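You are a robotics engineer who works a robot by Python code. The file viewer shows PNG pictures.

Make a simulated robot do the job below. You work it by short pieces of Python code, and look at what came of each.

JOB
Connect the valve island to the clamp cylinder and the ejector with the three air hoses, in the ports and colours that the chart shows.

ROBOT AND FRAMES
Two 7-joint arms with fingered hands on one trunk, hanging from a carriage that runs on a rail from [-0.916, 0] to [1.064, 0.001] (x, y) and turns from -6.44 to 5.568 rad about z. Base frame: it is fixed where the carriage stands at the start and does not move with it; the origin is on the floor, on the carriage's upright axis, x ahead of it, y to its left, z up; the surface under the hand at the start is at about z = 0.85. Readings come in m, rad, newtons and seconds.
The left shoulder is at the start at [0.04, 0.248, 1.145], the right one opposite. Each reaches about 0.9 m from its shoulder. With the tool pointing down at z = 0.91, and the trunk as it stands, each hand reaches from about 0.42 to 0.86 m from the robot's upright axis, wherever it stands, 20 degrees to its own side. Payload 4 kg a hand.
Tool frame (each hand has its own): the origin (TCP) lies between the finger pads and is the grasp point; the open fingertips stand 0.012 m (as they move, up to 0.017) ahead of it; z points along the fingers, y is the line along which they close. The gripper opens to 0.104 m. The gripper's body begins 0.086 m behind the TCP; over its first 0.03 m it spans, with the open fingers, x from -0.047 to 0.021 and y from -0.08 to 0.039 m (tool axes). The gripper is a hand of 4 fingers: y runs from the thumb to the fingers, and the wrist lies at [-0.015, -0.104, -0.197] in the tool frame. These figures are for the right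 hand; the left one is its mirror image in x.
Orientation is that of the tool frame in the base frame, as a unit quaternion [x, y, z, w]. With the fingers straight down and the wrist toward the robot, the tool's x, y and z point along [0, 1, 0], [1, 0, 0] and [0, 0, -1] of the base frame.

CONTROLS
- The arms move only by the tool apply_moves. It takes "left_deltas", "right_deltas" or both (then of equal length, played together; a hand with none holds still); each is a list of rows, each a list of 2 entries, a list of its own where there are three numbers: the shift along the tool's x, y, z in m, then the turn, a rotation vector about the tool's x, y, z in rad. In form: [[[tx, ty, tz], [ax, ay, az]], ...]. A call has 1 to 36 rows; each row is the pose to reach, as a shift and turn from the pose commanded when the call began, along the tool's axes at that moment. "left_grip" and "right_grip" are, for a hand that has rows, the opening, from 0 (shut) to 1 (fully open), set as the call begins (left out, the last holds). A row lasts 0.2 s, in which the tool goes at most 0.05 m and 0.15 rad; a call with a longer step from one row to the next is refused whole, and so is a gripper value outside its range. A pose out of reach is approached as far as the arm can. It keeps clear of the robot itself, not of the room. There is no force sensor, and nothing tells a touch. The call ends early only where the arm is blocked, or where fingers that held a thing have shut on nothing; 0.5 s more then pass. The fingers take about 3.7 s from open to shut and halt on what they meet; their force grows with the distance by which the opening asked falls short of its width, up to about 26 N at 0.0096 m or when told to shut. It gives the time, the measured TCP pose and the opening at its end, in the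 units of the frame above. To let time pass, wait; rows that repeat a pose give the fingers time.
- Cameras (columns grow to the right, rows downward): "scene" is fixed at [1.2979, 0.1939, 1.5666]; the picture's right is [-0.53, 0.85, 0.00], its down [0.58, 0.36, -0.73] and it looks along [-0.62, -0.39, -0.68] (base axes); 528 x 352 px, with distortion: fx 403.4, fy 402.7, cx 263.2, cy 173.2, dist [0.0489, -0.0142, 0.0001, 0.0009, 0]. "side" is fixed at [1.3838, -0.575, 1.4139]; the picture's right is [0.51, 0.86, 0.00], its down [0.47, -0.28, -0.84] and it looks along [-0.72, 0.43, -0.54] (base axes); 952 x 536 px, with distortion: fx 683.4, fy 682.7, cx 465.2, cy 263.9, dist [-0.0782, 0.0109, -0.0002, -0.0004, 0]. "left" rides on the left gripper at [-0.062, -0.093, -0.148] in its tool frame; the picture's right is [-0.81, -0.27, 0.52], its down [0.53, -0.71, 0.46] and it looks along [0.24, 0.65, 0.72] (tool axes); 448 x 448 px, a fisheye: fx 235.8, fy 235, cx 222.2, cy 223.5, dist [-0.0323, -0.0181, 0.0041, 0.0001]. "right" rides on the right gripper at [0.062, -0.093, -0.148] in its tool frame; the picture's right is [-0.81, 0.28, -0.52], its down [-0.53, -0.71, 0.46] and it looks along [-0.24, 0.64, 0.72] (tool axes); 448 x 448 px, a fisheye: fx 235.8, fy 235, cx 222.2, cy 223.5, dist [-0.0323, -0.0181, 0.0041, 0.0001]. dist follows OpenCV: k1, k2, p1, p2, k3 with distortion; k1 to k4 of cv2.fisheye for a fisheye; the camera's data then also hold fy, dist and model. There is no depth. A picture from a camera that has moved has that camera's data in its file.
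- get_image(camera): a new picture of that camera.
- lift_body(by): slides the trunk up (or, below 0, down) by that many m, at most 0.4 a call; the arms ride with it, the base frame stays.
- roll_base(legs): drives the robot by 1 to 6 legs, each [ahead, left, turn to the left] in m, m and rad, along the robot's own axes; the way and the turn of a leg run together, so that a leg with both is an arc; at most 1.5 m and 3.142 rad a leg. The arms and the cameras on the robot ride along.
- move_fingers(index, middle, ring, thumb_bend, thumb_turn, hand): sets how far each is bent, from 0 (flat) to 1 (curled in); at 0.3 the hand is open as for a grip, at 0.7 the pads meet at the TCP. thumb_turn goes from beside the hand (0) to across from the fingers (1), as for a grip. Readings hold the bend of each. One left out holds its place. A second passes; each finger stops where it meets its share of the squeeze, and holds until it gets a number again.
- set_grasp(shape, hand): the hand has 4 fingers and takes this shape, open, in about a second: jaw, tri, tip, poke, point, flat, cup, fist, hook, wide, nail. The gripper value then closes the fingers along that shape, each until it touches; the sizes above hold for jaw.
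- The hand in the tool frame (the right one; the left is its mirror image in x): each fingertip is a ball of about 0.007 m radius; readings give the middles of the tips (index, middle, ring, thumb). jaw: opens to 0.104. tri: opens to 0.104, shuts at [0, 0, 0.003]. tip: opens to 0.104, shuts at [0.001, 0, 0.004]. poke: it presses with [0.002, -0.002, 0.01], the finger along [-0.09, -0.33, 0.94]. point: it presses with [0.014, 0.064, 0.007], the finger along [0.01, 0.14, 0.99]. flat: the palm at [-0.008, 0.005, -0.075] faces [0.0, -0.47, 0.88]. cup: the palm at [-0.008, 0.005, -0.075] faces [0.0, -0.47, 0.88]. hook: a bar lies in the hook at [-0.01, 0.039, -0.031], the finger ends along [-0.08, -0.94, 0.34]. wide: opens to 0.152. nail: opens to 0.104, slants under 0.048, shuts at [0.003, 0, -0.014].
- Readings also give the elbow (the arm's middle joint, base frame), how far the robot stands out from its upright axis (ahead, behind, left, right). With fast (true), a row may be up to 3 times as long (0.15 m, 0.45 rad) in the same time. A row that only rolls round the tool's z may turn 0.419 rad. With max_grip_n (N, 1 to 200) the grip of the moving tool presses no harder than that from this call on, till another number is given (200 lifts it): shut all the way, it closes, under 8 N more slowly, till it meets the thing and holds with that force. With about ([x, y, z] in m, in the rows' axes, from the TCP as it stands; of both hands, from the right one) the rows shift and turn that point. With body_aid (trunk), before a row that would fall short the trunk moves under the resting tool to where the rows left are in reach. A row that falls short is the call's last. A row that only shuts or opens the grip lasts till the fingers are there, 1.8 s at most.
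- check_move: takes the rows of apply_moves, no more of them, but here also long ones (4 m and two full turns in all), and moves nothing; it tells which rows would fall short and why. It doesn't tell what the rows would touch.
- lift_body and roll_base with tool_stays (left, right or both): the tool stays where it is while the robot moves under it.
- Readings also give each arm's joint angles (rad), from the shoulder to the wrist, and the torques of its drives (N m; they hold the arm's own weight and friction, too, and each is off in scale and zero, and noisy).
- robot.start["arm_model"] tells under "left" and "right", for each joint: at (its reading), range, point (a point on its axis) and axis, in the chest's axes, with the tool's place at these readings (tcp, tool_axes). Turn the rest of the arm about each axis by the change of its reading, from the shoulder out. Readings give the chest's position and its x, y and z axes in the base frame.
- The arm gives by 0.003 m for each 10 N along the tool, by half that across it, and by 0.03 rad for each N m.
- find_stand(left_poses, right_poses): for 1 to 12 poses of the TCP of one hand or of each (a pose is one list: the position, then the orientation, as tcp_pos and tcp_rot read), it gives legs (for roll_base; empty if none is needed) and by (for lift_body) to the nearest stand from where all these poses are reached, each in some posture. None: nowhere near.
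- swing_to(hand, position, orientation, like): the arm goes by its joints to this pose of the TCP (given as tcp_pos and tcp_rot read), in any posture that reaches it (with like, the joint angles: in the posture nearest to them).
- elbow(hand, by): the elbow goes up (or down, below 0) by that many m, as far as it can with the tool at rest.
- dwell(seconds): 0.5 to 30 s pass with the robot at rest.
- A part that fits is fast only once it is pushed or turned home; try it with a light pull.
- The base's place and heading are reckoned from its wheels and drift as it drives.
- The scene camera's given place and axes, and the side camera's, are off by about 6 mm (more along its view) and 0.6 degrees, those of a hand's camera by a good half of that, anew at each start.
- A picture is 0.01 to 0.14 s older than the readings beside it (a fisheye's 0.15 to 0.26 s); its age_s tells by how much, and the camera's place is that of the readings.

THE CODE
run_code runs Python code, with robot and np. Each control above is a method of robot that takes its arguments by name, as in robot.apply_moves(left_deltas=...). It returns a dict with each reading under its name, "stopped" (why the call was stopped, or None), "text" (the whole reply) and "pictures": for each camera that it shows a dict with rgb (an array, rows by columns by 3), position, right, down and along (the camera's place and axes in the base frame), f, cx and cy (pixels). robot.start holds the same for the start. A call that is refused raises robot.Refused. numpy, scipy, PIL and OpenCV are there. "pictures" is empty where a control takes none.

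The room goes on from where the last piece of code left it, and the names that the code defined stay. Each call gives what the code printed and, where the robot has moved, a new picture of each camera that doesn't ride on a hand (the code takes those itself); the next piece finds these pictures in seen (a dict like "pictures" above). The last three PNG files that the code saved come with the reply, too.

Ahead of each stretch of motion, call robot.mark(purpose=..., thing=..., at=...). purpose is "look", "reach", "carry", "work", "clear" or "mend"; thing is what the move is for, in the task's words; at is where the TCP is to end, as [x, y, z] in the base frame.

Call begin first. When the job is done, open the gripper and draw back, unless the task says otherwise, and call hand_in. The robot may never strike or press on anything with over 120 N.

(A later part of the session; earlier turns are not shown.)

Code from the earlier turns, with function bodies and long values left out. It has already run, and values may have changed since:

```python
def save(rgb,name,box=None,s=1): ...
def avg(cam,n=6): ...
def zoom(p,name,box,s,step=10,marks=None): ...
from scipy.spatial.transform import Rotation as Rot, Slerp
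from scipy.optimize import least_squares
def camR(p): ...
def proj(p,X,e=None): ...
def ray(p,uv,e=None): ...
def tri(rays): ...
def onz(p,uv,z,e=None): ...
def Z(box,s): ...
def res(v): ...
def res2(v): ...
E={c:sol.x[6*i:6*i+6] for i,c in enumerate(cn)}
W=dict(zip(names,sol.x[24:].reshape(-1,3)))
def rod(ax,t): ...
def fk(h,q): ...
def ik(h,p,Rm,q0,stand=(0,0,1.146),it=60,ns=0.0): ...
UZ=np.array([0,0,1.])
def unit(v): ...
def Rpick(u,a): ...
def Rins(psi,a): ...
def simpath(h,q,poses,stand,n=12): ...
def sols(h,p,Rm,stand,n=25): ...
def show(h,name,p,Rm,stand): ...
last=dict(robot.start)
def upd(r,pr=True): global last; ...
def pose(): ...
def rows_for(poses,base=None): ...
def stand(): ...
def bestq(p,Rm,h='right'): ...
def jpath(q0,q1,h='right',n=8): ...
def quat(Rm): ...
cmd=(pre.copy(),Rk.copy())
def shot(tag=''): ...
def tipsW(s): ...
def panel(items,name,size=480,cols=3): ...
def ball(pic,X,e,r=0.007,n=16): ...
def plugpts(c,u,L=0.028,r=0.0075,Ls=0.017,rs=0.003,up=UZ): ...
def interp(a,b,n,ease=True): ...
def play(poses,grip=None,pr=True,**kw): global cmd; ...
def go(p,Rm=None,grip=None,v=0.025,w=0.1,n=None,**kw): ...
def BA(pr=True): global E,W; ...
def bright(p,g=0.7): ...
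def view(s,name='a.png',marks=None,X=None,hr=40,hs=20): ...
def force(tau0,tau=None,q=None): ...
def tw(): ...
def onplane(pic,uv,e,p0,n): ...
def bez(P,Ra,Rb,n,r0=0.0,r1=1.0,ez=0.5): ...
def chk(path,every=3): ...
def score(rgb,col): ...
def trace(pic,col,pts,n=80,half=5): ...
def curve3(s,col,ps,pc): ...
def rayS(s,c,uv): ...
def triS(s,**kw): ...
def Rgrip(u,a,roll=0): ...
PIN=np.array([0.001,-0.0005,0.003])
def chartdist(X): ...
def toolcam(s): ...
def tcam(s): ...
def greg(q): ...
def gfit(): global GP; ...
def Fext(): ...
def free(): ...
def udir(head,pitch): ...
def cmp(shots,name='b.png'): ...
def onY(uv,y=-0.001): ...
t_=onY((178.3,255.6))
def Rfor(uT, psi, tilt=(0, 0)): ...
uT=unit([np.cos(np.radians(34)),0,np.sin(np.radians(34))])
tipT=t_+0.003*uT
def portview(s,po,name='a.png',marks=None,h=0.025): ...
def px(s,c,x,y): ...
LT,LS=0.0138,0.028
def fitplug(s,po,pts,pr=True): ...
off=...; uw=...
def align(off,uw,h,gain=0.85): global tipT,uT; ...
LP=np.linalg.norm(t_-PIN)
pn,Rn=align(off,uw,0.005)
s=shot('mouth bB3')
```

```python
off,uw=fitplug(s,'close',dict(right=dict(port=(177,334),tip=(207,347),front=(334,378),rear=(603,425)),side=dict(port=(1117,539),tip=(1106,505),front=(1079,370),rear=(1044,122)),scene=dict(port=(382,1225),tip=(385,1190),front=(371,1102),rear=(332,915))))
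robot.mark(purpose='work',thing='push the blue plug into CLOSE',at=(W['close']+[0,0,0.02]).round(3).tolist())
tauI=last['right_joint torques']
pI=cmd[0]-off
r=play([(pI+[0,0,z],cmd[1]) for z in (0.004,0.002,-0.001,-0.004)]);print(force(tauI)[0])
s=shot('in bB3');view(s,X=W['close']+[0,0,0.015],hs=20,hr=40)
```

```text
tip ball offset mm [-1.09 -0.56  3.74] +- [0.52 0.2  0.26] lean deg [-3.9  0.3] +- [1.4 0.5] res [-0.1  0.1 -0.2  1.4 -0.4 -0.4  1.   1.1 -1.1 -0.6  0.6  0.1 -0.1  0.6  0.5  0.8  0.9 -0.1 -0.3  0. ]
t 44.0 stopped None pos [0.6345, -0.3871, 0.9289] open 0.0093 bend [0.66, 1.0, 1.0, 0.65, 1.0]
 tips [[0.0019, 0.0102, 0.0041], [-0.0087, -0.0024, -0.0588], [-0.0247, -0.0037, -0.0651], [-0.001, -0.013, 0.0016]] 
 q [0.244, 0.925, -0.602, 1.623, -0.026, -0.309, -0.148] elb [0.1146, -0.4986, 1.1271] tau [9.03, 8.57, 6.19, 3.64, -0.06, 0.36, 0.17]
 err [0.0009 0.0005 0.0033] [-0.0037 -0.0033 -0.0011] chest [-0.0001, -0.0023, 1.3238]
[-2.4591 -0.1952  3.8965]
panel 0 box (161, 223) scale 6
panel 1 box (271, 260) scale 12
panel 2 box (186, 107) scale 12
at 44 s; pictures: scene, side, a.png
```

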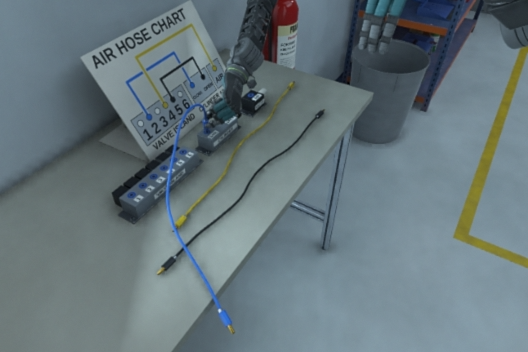

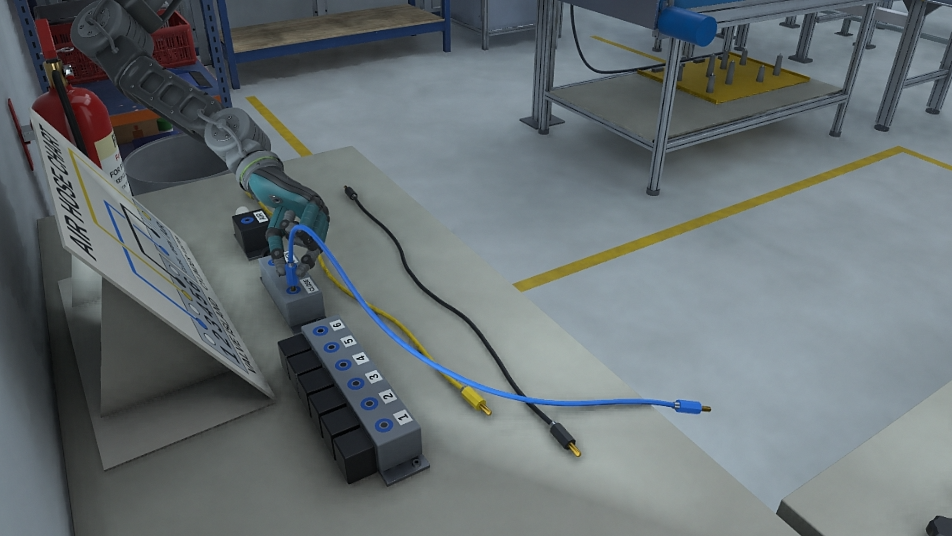

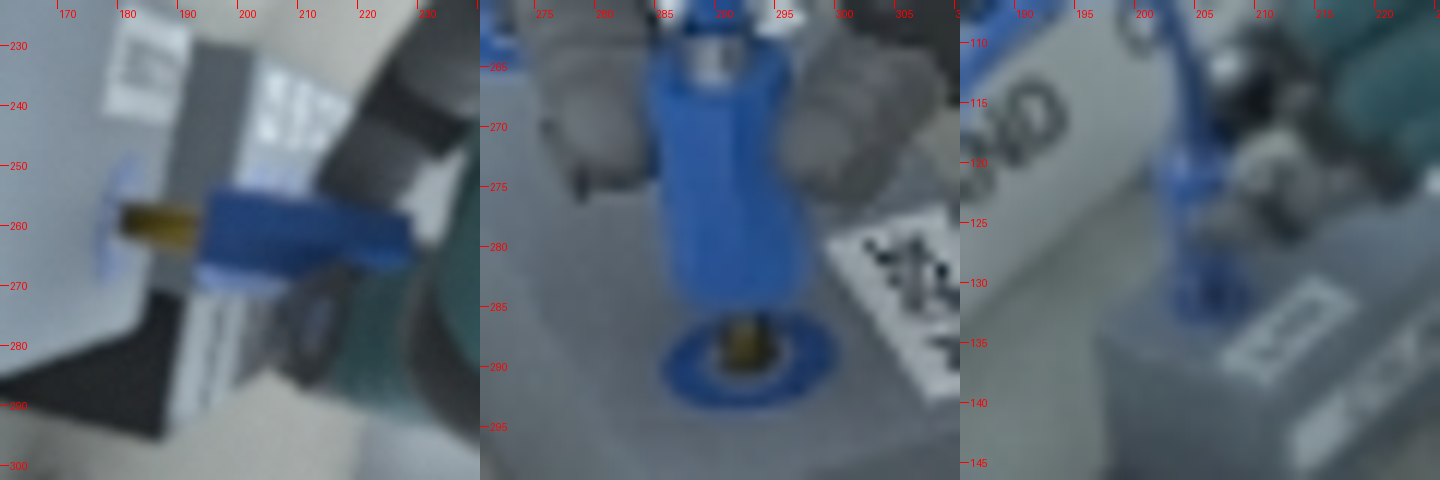

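```python
pI=pI+[-0.0005,0,0]
r=play([(pI+[0,0,z],cmd[1]) for z in (-0.006,-0.008,-0.010,-0.012)]);print(force(tauI)[0])
s=shot('in bB3');view(s,X=W['close']+[0,0,0.015],hs=20,hr=40)
```

```text
t 45.1 stopped None pos [0.6339, -0.3873, 0.923] open 0.0101 bend [0.66, 1.0, 1.0, 0.65, 1.0]
 tips [[0.0019, 0.0102, 0.0041], [-0.0087, -0.0024, -0.0588], [-0.0247, -0.0037, -0.0651], [-0.001, -0.013, 0.0016]] 
 q [0.234, 0.911, -0.592, 1.611, -0.044, -0.3, -0.148] elb [0.1127, -0.4948, 1.1206] tau [7.42, 8.62, 5.25, 3.55, 0.15, 0.05, 0.25]
 err [0.0008 0.0003 0.0054] [-0.0053 -0.0028 -0.0021] chest [-0.0, -0.0025, 1.3238]
[2.6718 0.0399 3.7093]
panel 0 box (167, 223) scale 6
panel 1 box (271, 260) scale 12
panel 2 box (186, 107) scale 12
at 45 s; pictures: scene, side, a.png
```

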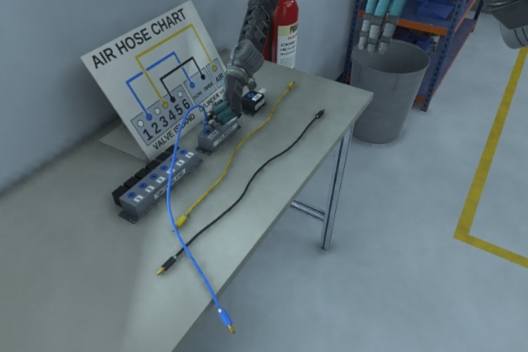

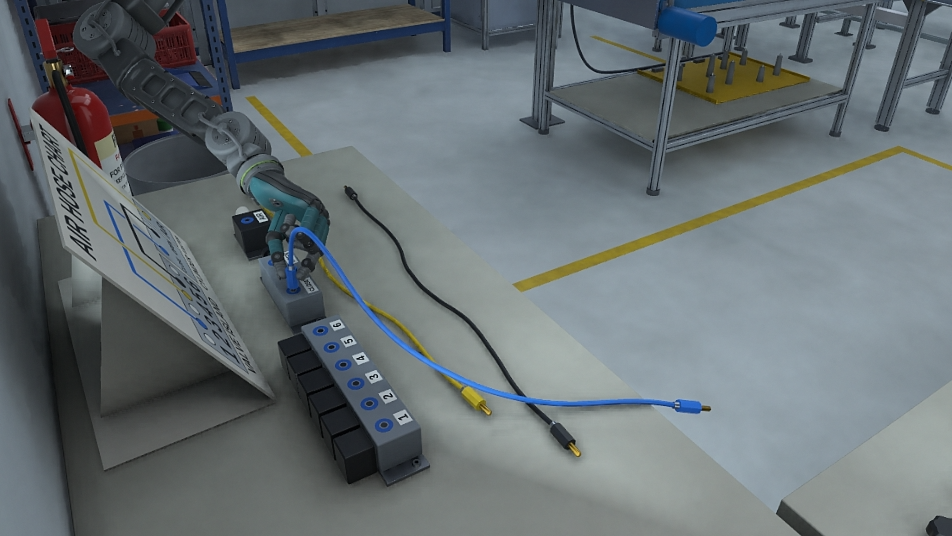

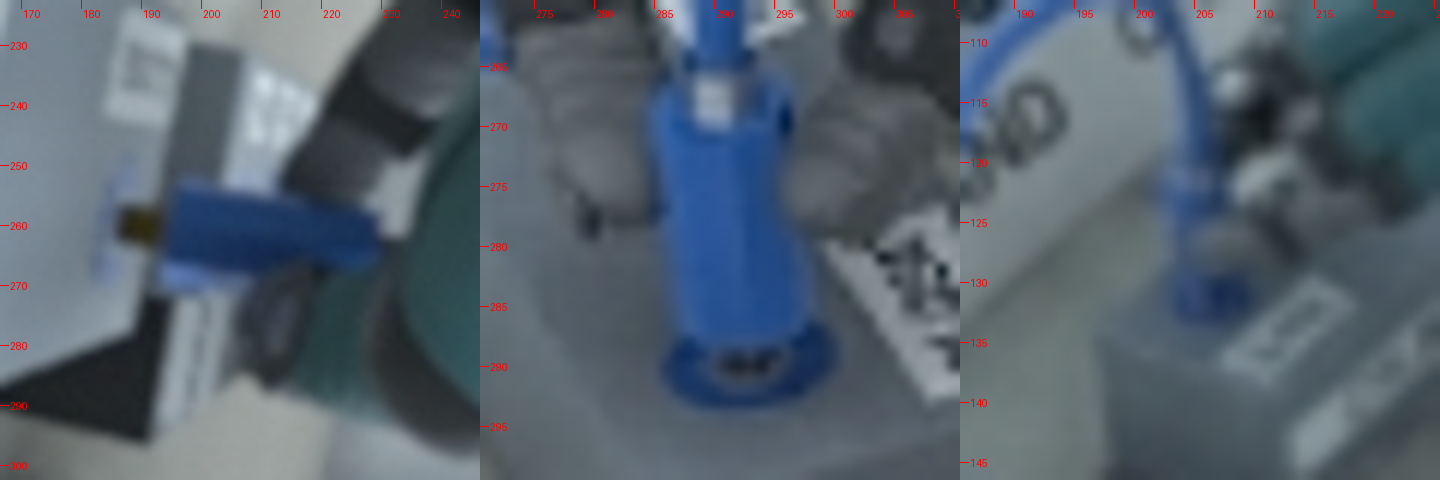

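```python
def Fz(t0):
    q=np.array(last['right_joint angles']);x,R_,pts,axs=fk('right',q);J=np.c_[np.cross(axs,x-pts),axs];w=1/np.array([.5,.5,.25,.3,.08,.08,.08])
    Aw=J*w[:,None];return (-np.linalg.solve(Aw.T@Aw+np.diag(1/np.array([4,4,30,.05,.05,.03])**2),Aw.T@((np.array(last['right_joint torques'])-t0)*w)))[:3].round(1)
r=play([(pI+[0,0,z],cmd[1]) for z in (-0.014,-0.016,-0.018,-0.020)]);print(Fz(tauI))
s=shot('in bB3');view(s,X=W['close']+[0,0,0.015],hs=20,hr=30)
```

```text
t 46.3 stopped None pos [0.6332, -0.3872, 0.9158] open 0.009 bend [0.66, 1.0, 1.0, 0.65, 1.0]
 tips [[0.0019, 0.0102, 0.0041], [-0.0087, -0.0024, -0.0588], [-0.0247, -0.0037, -0.0651], [0.0006, -0.0128, 0.0024]] 
 q [0.223, 0.894, -0.583, 1.592, -0.063, -0.284, -0.148] elb [0.1094, -0.4919, 1.1206] tau [7.2, 7.56, 4.56, 3.26, 0.26, 0.2, 0.26]
 err [0.0001 0.0004 0.0062] [-0.0059 -0.0044 -0.0018] chest [-0.0001, -0.0025, 1.3238]
[-0.2 -1.   6.2]
panel 0 box (187, 233) scale 8
panel 1 box (271, 260) scale 12
panel 2 box (186, 107) scale 12
at 46 s; pictures: scene, side, a.png
```

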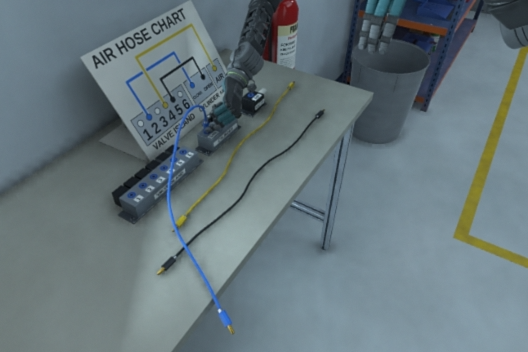

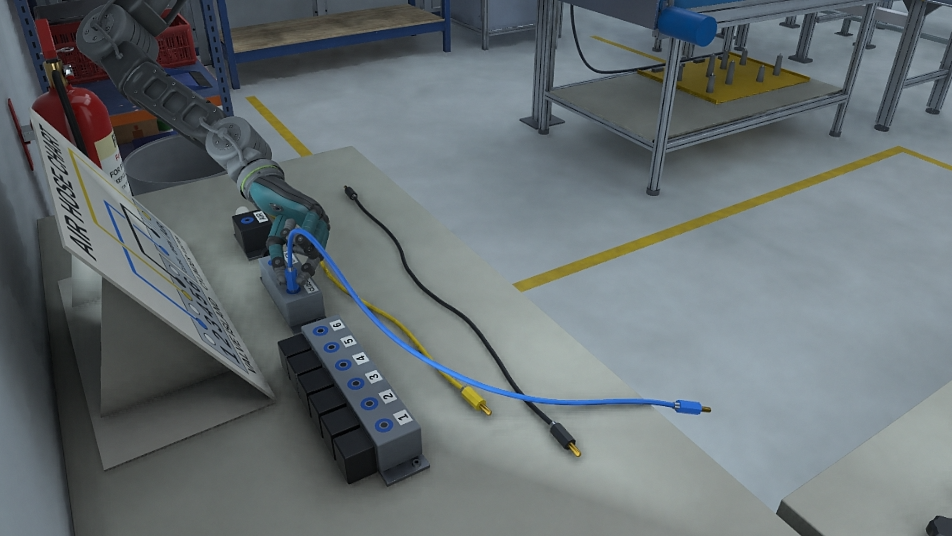

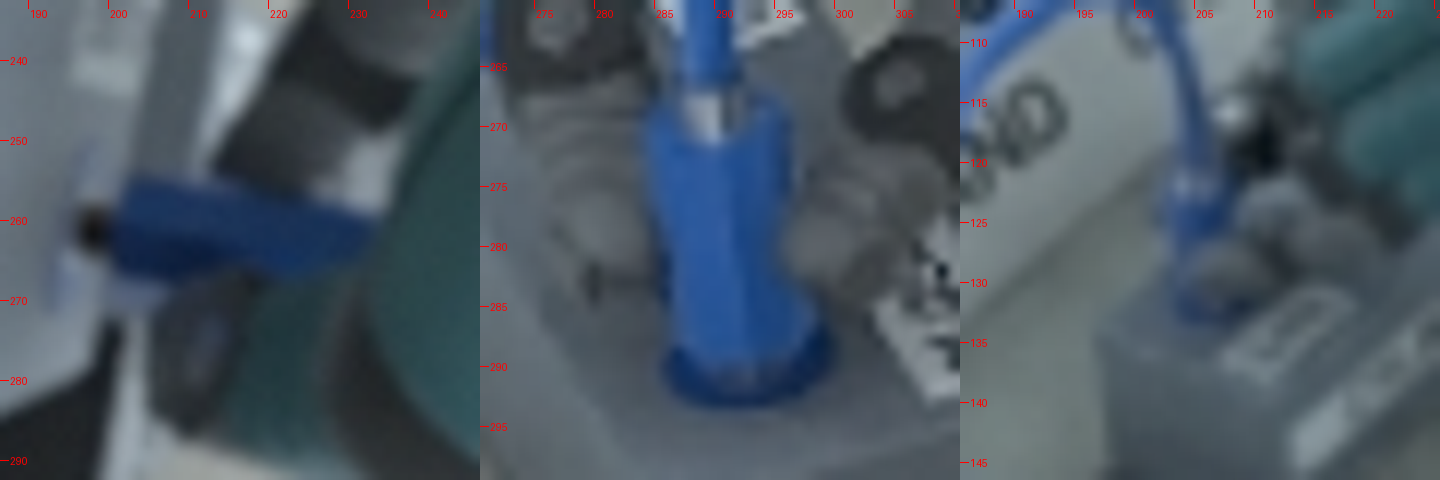

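```python
r=play([(pI+[0,0,z],cmd[1]) for z in (-0.020,-0.020,-0.020,-0.0215,-0.023,-0.0245)],grip=0.0,max_grip_n=22);print(Fz(tauI))
s=shot('in bB3');view(s,X=W['close']+[0,0,0.015],hs=20,hr=30)
```

```text
t 47.5 stopped None pos [0.6334, -0.388, 0.9143] open 0.0074 bend [0.67, 1.0, 1.0, 0.65, 1.0]
 tips [[0.0019, 0.0102, 0.0041], [-0.0087, -0.0024, -0.0588], [-0.0247, -0.0037, -0.0651], [-0.0011, -0.012, 0.0018]] 
 q [0.222, 0.887, -0.578, 1.587, -0.07, -0.279, -0.148] elb [0.1115, -0.4898, 1.1169] tau [5.14, 6.48, 2.79, 1.39, 0.56, -0.18, 0.29]
 err [ 0.0003 -0.0004  0.0092] [-0.0075 -0.0088  0.0023] chest [0.0007, -0.0011, 1.3248]
[-3.6 -1.  12.1]
panel 0 box (188, 235) scale 8
panel 1 box (271, 260) scale 12
panel 2 box (186, 107) scale 12
at 48 s; pictures: scene, side, a.png
```

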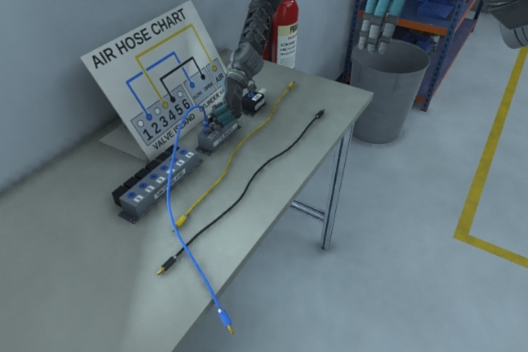

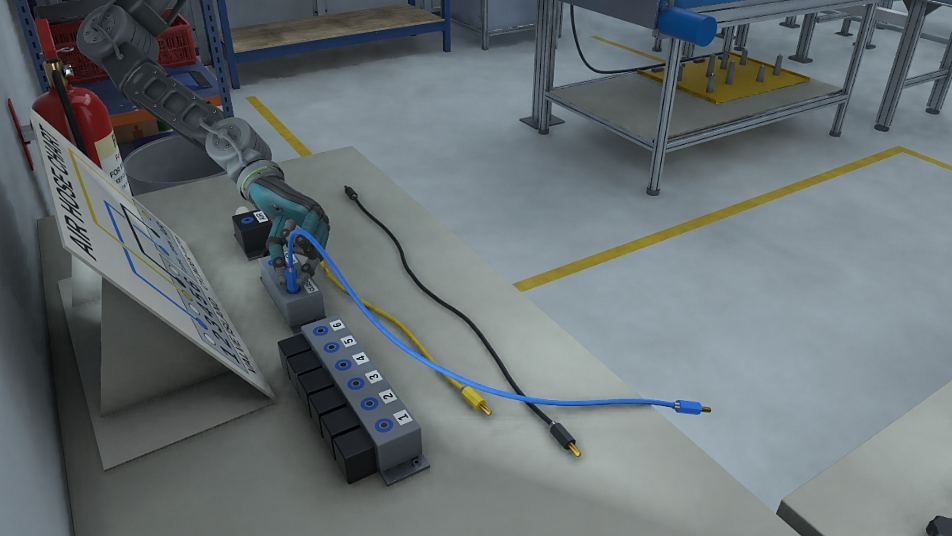

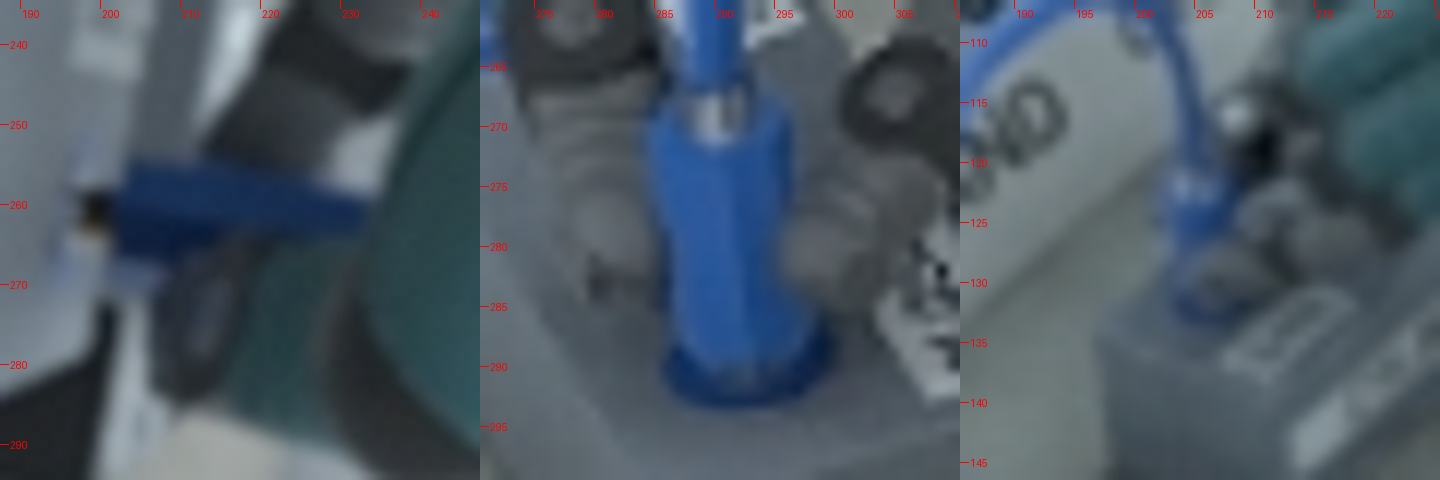

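```python
robot.mark(purpose='work',thing='light pull on the blue plug in CLOSE',at=(pI+[0,0,-0.012]).round(3).tolist())
r=play([(pI+[0,0,z],cmd[1]) for z in (-0.021,-0.017,-0.014,-0.012)]);print(Fz(tauI))
s=shot('pull bB3');view(s,X=W['close']+[0,0,0.015],hs=20,hr=30)
```

```text
t 48.5 stopped None pos [0.6315, -0.3893, 0.9174] open 0.0073 bend [0.67, 1.0, 1.0, 0.65, 1.0]
 tips [[0.0019, 0.0102, 0.0041], [-0.0087, -0.0024, -0.0588], [-0.0247, -0.0037, -0.0651], [0.0017, -0.0136, 0.0015]] 
 q [0.23, 0.908, -0.593, 1.6, -0.045, -0.293, -0.148] elb [0.1153, -0.4916, 1.1198] tau [13.8, 10.04, 7.94, 6.3, -0.34, 1.05, -0.01]
 err [-0.0016 -0.0017 -0.0002] [-0.0051  0.0037 -0.0032] chest [0.0002, -0.0001, 1.3246]
[ 0.7 -1.2 -3.2]
panel 0 box (185, 232) scale 8
panel 1 box (271, 260) scale 12
panel 2 box (186, 107) scale 12
at 49 s; pictures: scene, side, a.png
```

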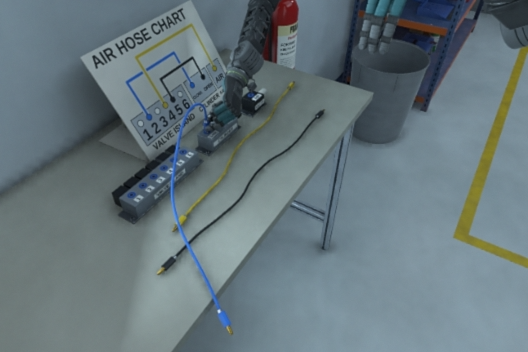

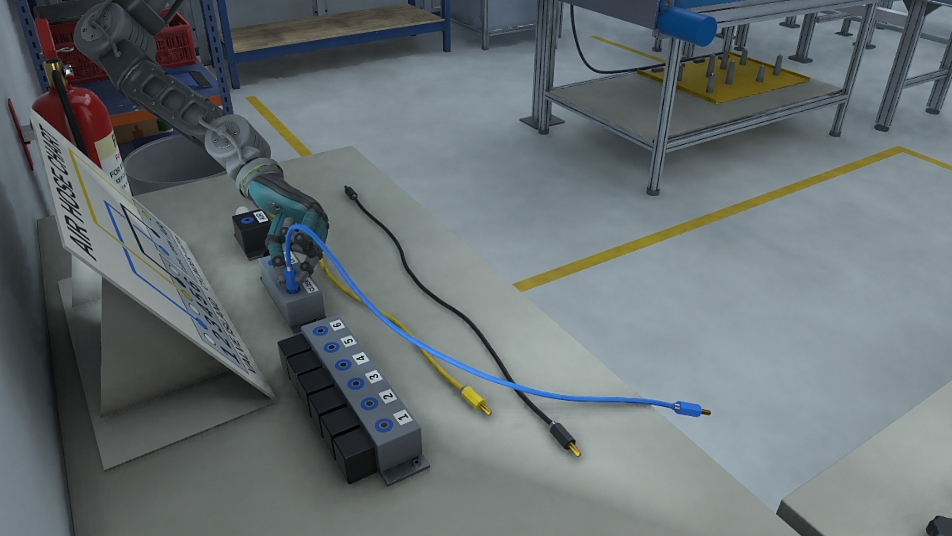

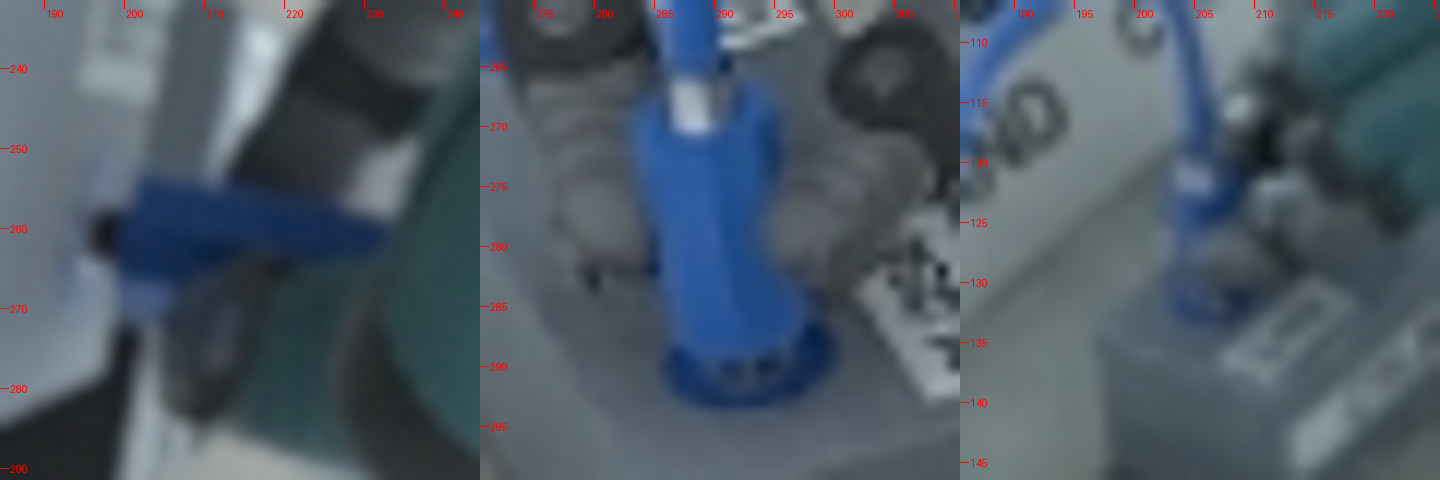

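```python
r=play([(pI+[0.0005,0.0005,z],cmd[1]) for z in (-0.0105,-0.009)]);print(Fz(tauI))
s=shot('pull bB3');view(s,X=W['close']+[0,0,0.015],hs=20,hr=30)
```

```text
t 49.5 stopped None pos [0.6333, -0.3884, 0.9224] open 0.0066 bend [0.67, 1.0, 1.0, 0.65, 1.0]
 tips [[0.0019, 0.0102, 0.0041], [-0.0087, -0.0024, -0.0588], [-0.0247, -0.0037, -0.0651], [0.0013, -0.0132, 0.0018]] 
 q [0.243, 0.915, -0.6, 1.609, -0.035, -0.302, -0.15] elb [0.1147, -0.4953, 1.1262] tau [13.91, 8.8, 8.05, 6.97, -0.32, 1.25, 0.02]
 err [-0.0003 -0.0013  0.0018] [-0.0057  0.002  -0.0029] chest [-0.0002, -0.0003, 1.3248]
[ 0.3 -2.2 -3.5]
panel 0 box (179, 232) scale 8
panel 1 box (271, 260) scale 12
panel 2 box (186, 107) scale 12
at 50 s; pictures: scene, side, a.png
```

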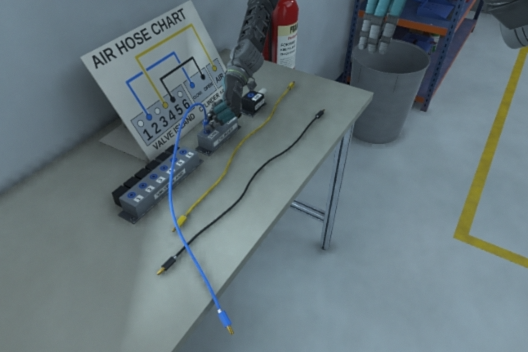

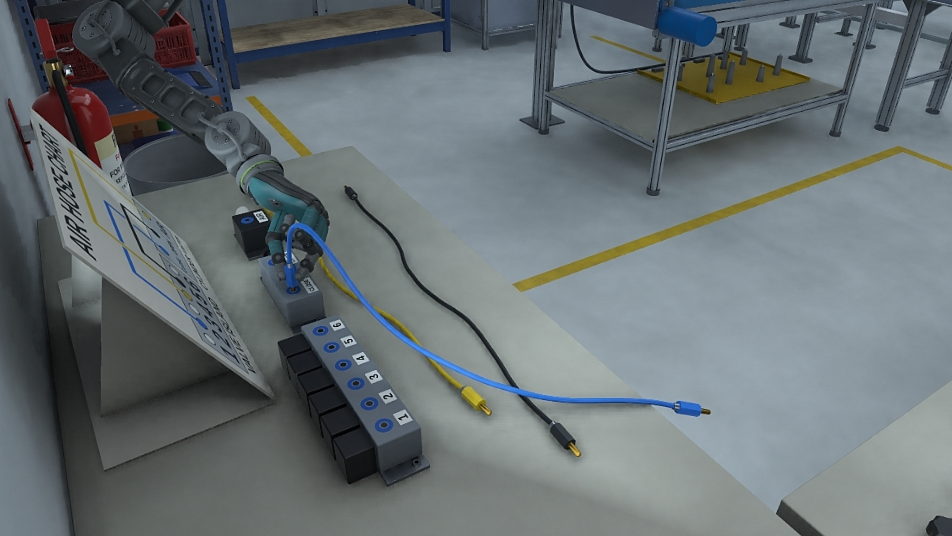

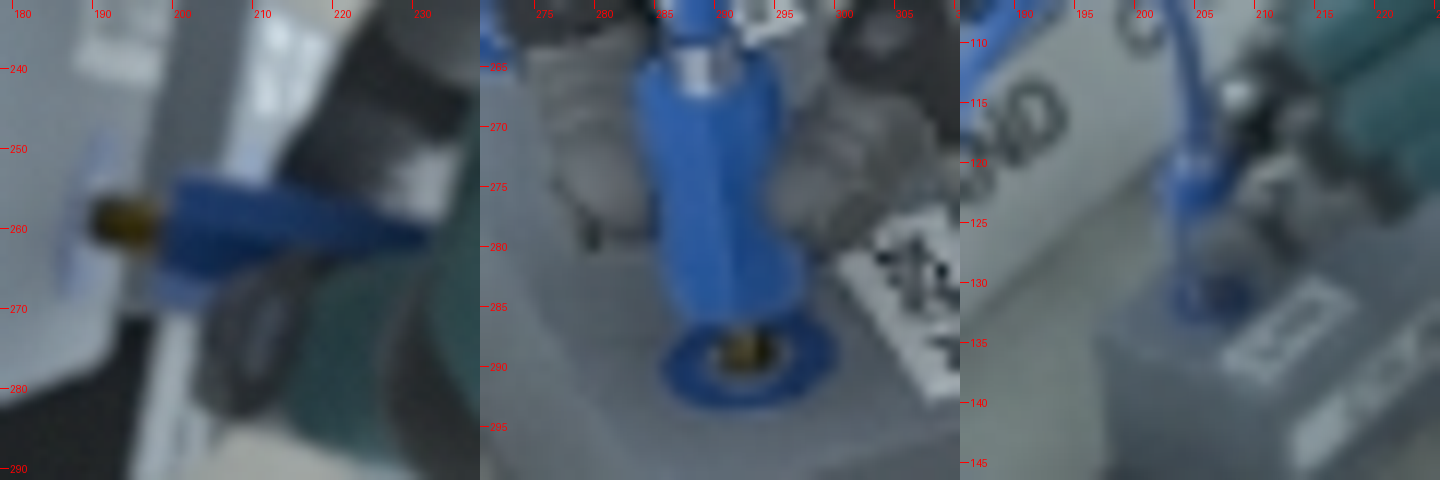

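```python
robot.mark(purpose='work',thing='push the blue plug home in CLOSE',at=(W['close']+[0,0,0.015]).round(3).tolist())
r=play([(pI+[0.0003,0.0003,z],cmd[1]) for z in (-0.012,-0.016,-0.020,-0.023,-0.026,-0.0285)],grip=0.0,max_grip_n=200);print(Fz(tauI))
s=shot('in bB3');view(s,X=W['close']+[0,0,0.015],hs=20,hr=30)
```

```text
t 51.1 stopped None pos [0.6348, -0.3882, 0.9138] open 0.0062 bend [0.67, 1.0, 1.0, 0.65, 1.0]
 tips [[0.0019, 0.0102, 0.0041], [-0.0087, -0.0024, -0.0588], [-0.0247, -0.0037, -0.0651], [-0.0057, -0.0111, 0.0005]] 
 q [0.216, 0.878, -0.569, 1.581, -0.075, -0.267, -0.148] elb [0.1128, -0.488, 1.1164] tau [2.45, 6.17, 0.91, -1.44, 0.69, -0.73, 0.31]
 err [ 0.0014 -0.0009  0.0127] [ 0.0013 -0.0163  0.0037] chest [0.0004, -0.0008, 1.3242]
[-7.7 -0.1 19. ]
panel 0 box (186, 236) scale 8
panel 1 box (271, 260) scale 12
panel 2 box (186, 107) scale 12
at 51 s; pictures: scene, side, a.png
```

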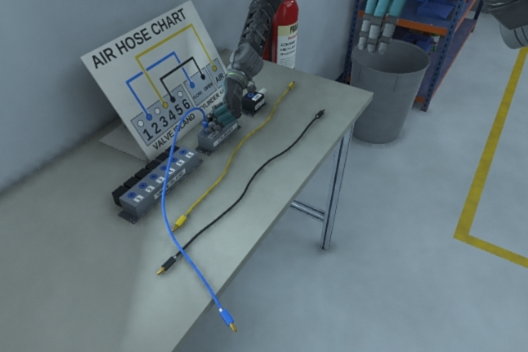

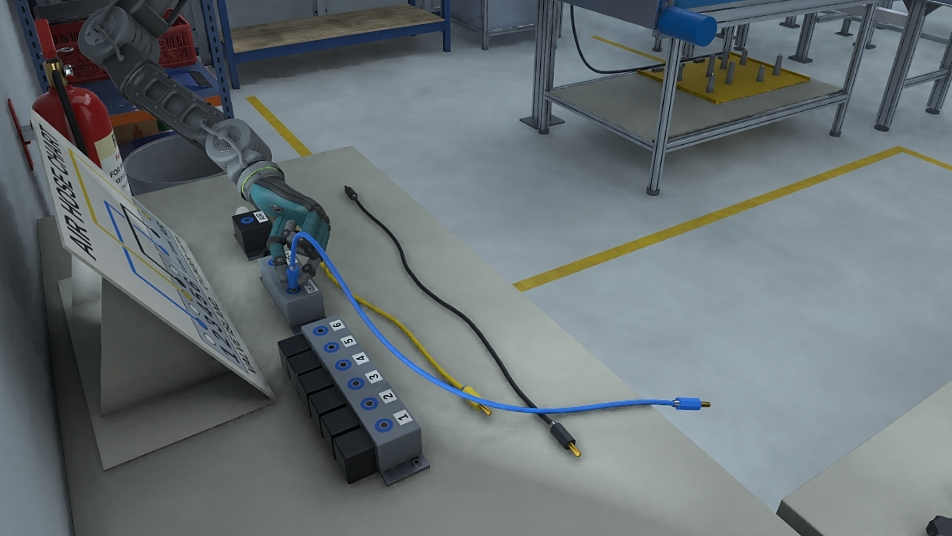

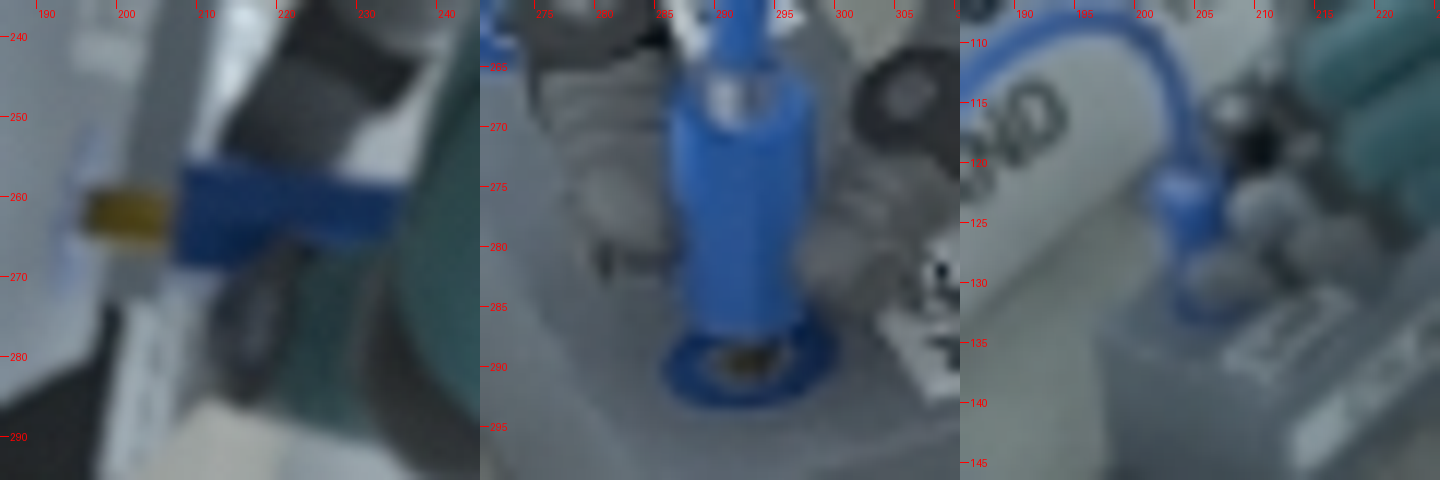

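```python
robot.mark(purpose='mend',thing='blue plug in CLOSE: unload and straighten',at=(pI+[0,0,-0.016]).round(3).tolist())
r=play([(pI+[0,0,z],cmd[1]) for z in (-0.024,-0.020)]);
r=play([(pI+[0,0,z],cmd[1]) for z in (-0.018,-0.017,-0.0165)],grip=0.0,max_grip_n=10);print(Fz(tauI))
s=shot('relax bB3');portview(s,'close',h=0.018)
```

```text
t 51.8 stopped None pos [0.6346, -0.386, 0.916] open 0.0062 bend [0.67, 1.0, 1.0, 0.65, 1.0]
 tips [[0.0019, 0.0102, 0.0041], [-0.0087, -0.0024, -0.0588], [-0.0247, -0.0037, -0.0651], [-0.0046, -0.0105, 0.0022]] 
 q [0.227, 0.89, -0.583, 1.588, -0.059, -0.278, -0.148] elb [0.1143, -0.4908, 1.1169] tau [8.79, 8.53, 4.4, 3.71, 0.24, 0.19, 0.09]
 err [0.0015 0.0016 0.0064] [ 0.0007 -0.0067  0.002 ] chest [0.0005, -0.0005, 1.3239]
t 52.9 stopped None pos [0.6341, -0.387, 0.9165] open 0.0077 bend [0.67, 1.0, 1.0, 0.65, 1.0]
 tips [[0.0016, 0.0096, 0.004], [-0.0087, -0.0024, -0.0588], [-0.0247, -0.0037, -0.0651], [-0.0047, -0.0124, 0.0015]] 
 q [0.23, 0.901, -0.592, 1.593, -0.047, -0.283, -0.148] elb [0.1149, -0.4915, 1.1202] tau [10.01, 9.98, 6.24, 3.55, 0.01, 0.2, 0.01]
 err [0.001  0.0006 0.0034] [ 0.0004 -0.0019  0.0011] chest [0.0002, 0.0007, 1.3248]
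[0.2 0.6 2.6]
panel 0 box (175, 221) scale 8
panel 1 box (267, 254) scale 15
panel 2 box (191, 111) scale 24
at 53 s; pictures: scene, side, a.png
```

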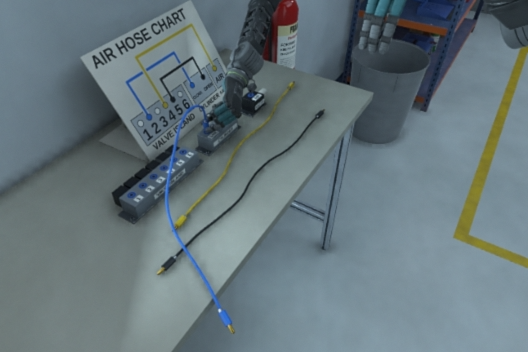

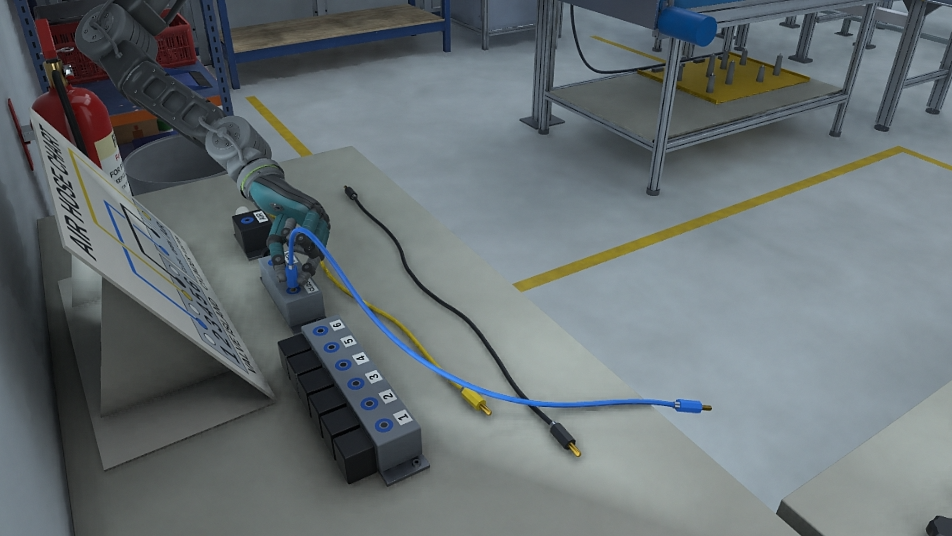

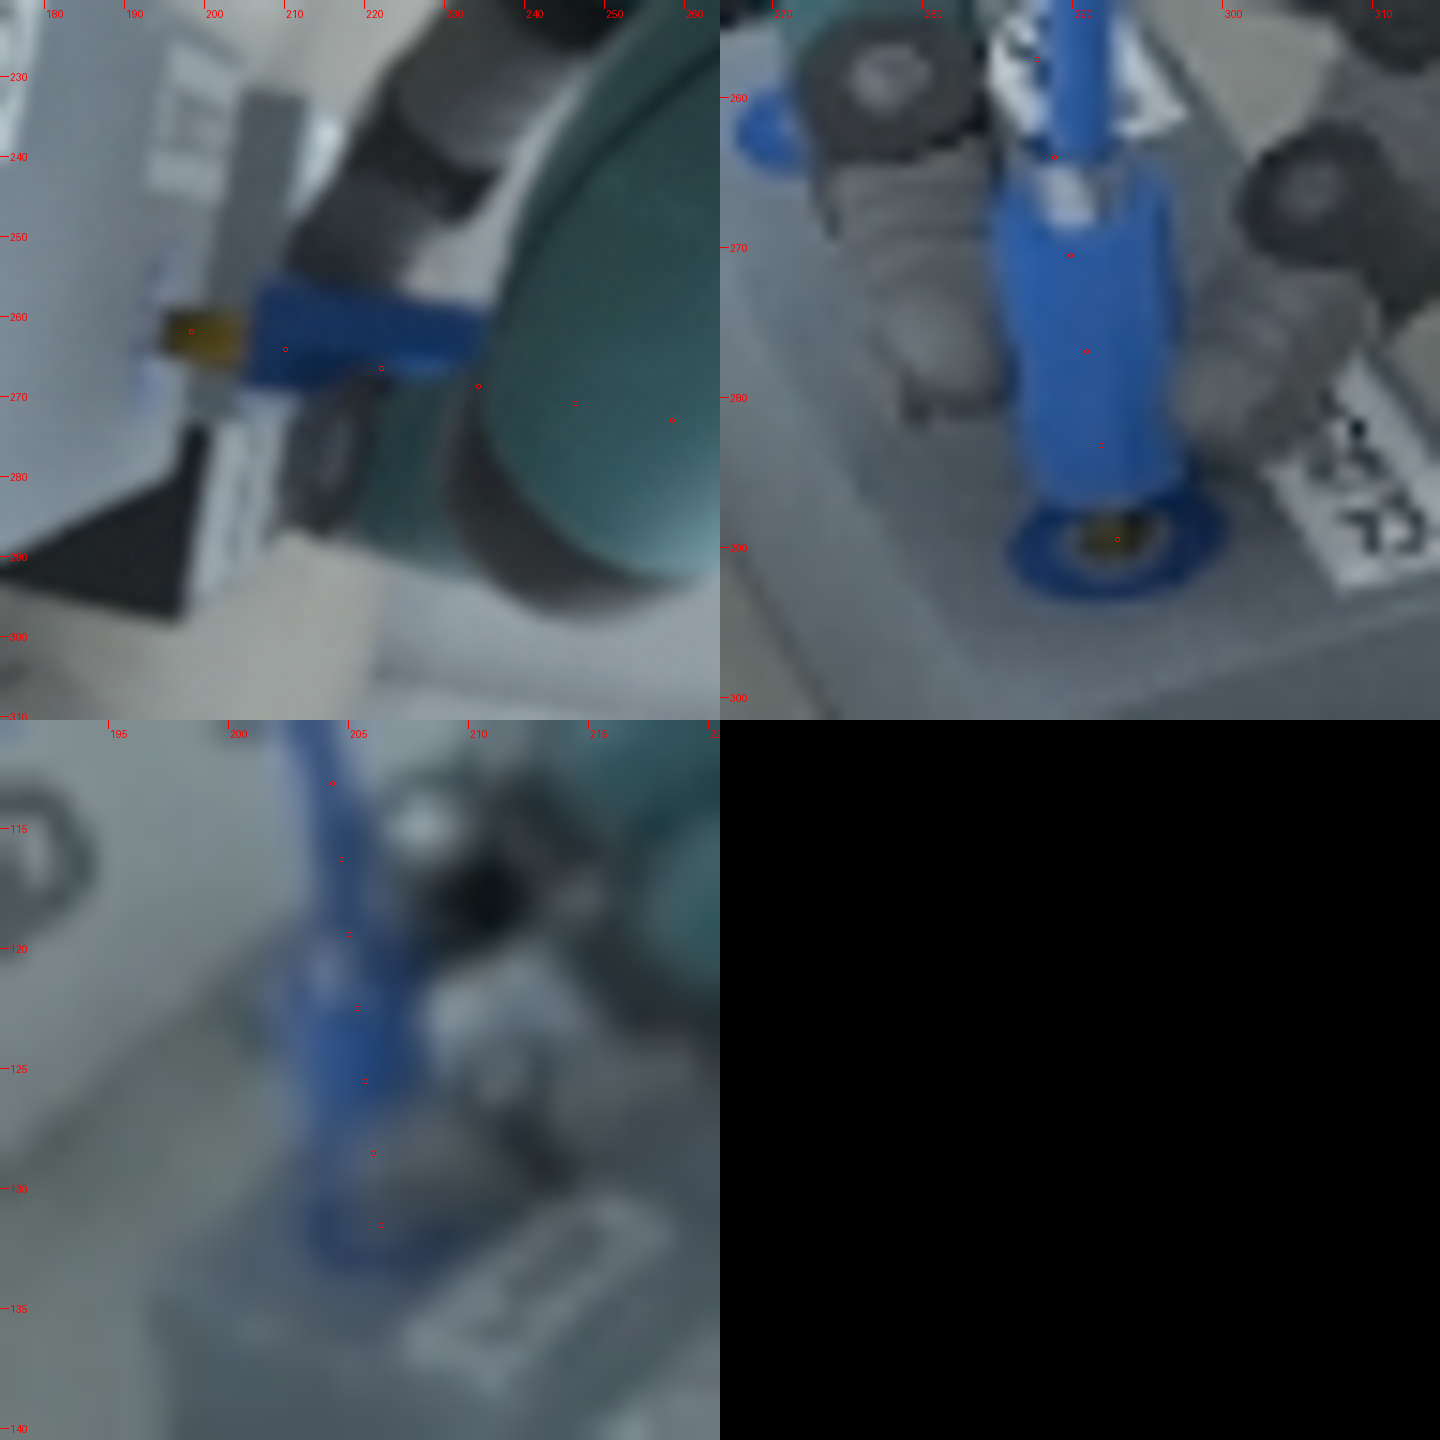

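```python
robot.mark(purpose='mend',thing='lift the blue plug clear of CLOSE',at=(pI+[0,0,-0.002]).round(3).tolist())
r=play([(pI+[-0.0005,-0.0003,z],cmd[1]) for z in (-0.013,-0.009,-0.005,-0.002)]);print(Fz(tauI))
s=shot('clear bB3');portview(s,'close',h=0.02)
```

```text
t 54.2 stopped None pos [0.6338, -0.3893, 0.93] open 0.0077 bend [0.68, 1.0, 1.0, 0.65, 1.0]
 tips [[0.0008, 0.0089, 0.0035], [-0.0087, -0.0024, -0.0588], [-0.0247, -0.0037, -0.0651], [-0.006, -0.0131, 0.0023]] 
 q [0.248, 0.934, -0.607, 1.627, -0.014, -0.309, -0.148] elb [0.1148, -0.4984, 1.1316] tau [11.81, 9.64, 7.39, 4.5, -0.13, 0.56, 0.0]
 err [ 0.0012 -0.0014  0.0024] [-0.0033  0.0011  0.0006] chest [0.0001, 0.0006, 1.3248]
[-1.1  0.1  0.6]
panel 0 box (161, 218) scale 8
panel 1 box (267, 253) scale 15
panel 2 box (191, 111) scale 24
at 54 s; pictures: scene, side, a.png
```

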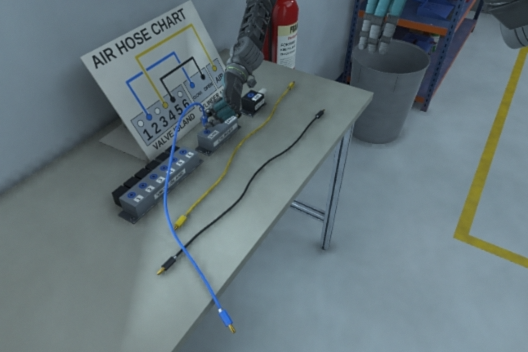

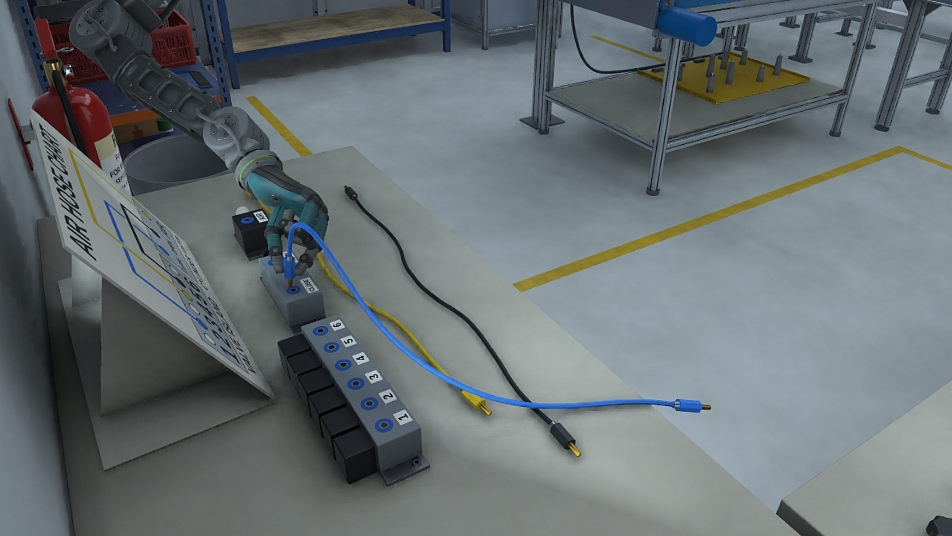

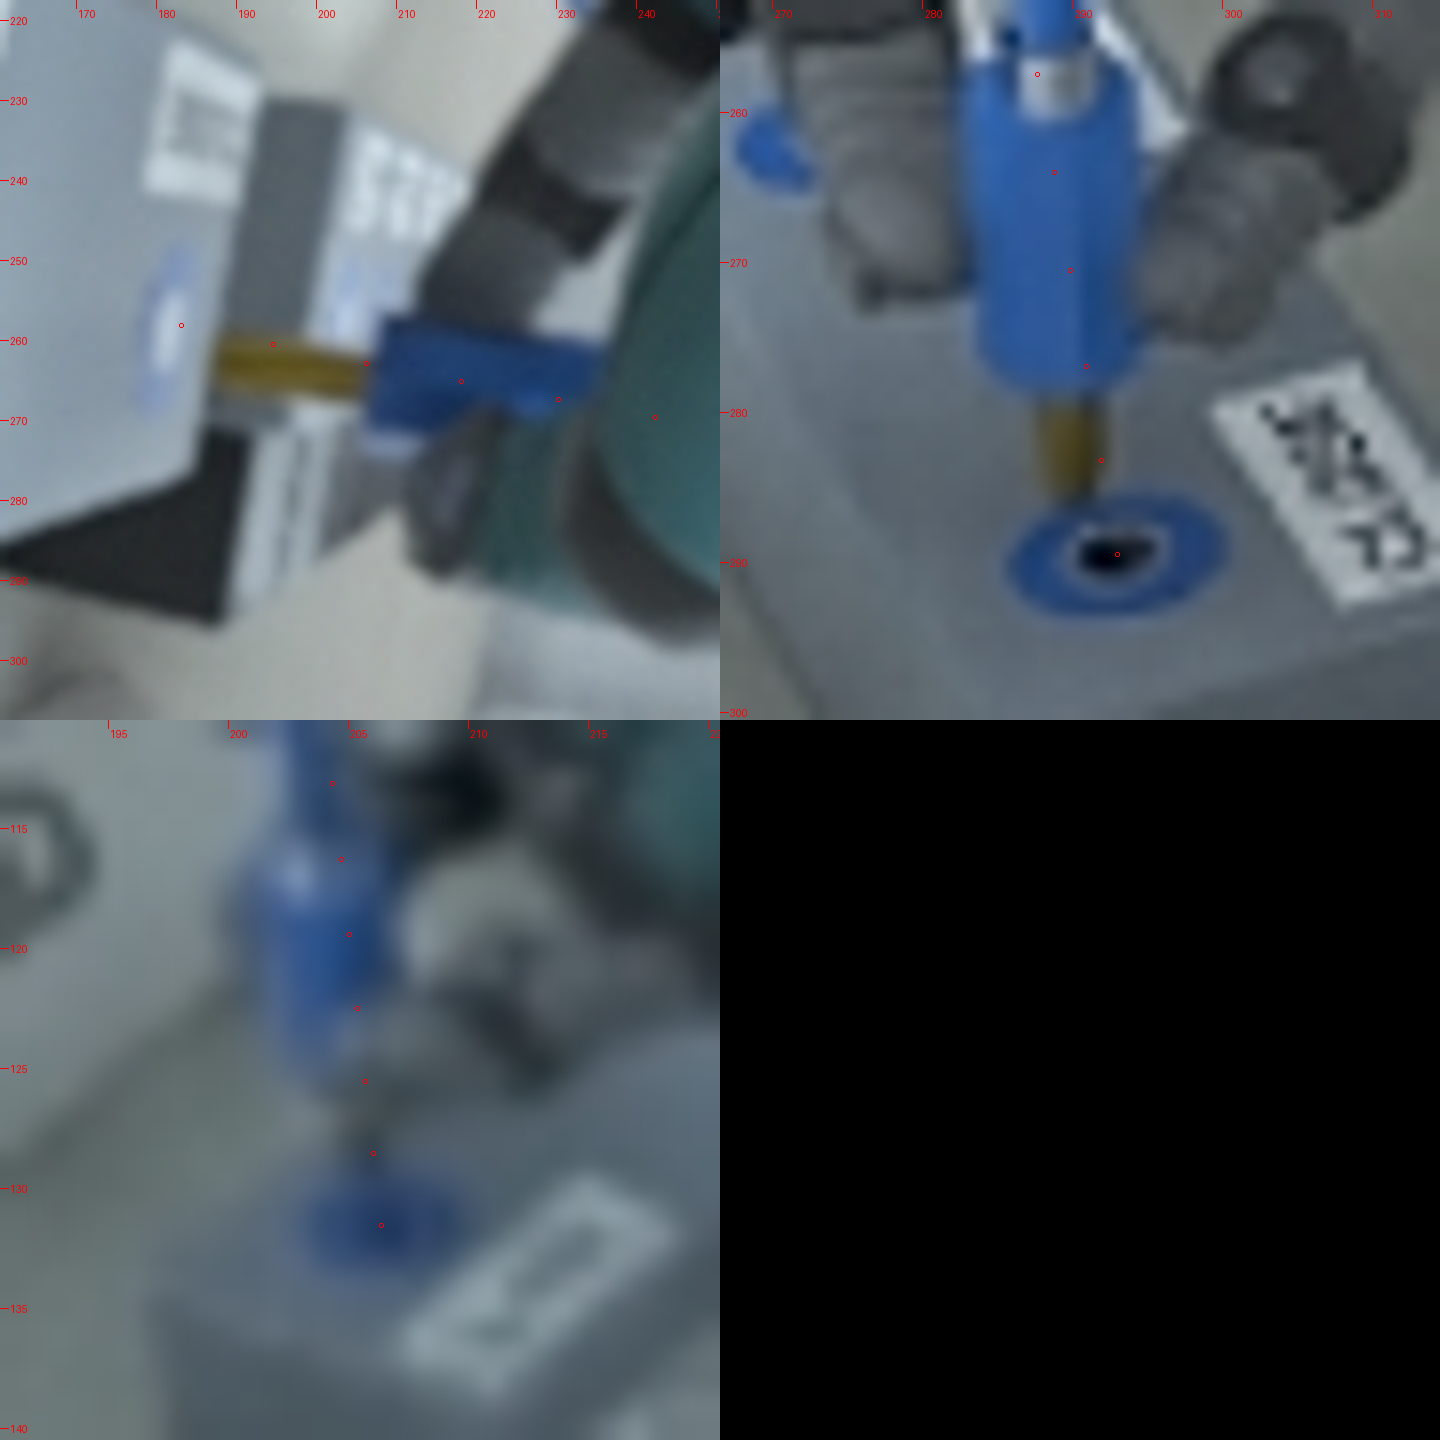

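```python
off,uw=fitplug(s,'close',dict(right=dict(port=(168,329),tip=(238,362),front=(376,382)),side=dict(port=(1117,554),tip=(1070,473),front=(1063,345),rear=(1051,90)),scene=dict(port=(382,1225),tip=(364,1153),front=(345,1062),rear=(322,893))))
print(cmd[1].T@uw,onY(px(s,'right',238,362),-0.004))
```

```text
tip ball offset mm [-1.52 -2.17  8.73] +- [0.53 0.2  0.27] lean deg [-7.2 -3. ] +- [1.3 0.6] res [ 0.6 -1.3 -0.5 -1.1  0.3 -1.1 -0.7 -0.9 -0.3 -0.   0.2 -0.6 -0.  -1.1  1.  -0.2 -0.6 -0.3]
[ 0.8756 -0.181   0.4478] [ 0.0178 -0.004   0.0166]
at 54 s; pictures: none, as the robot has not moved
```

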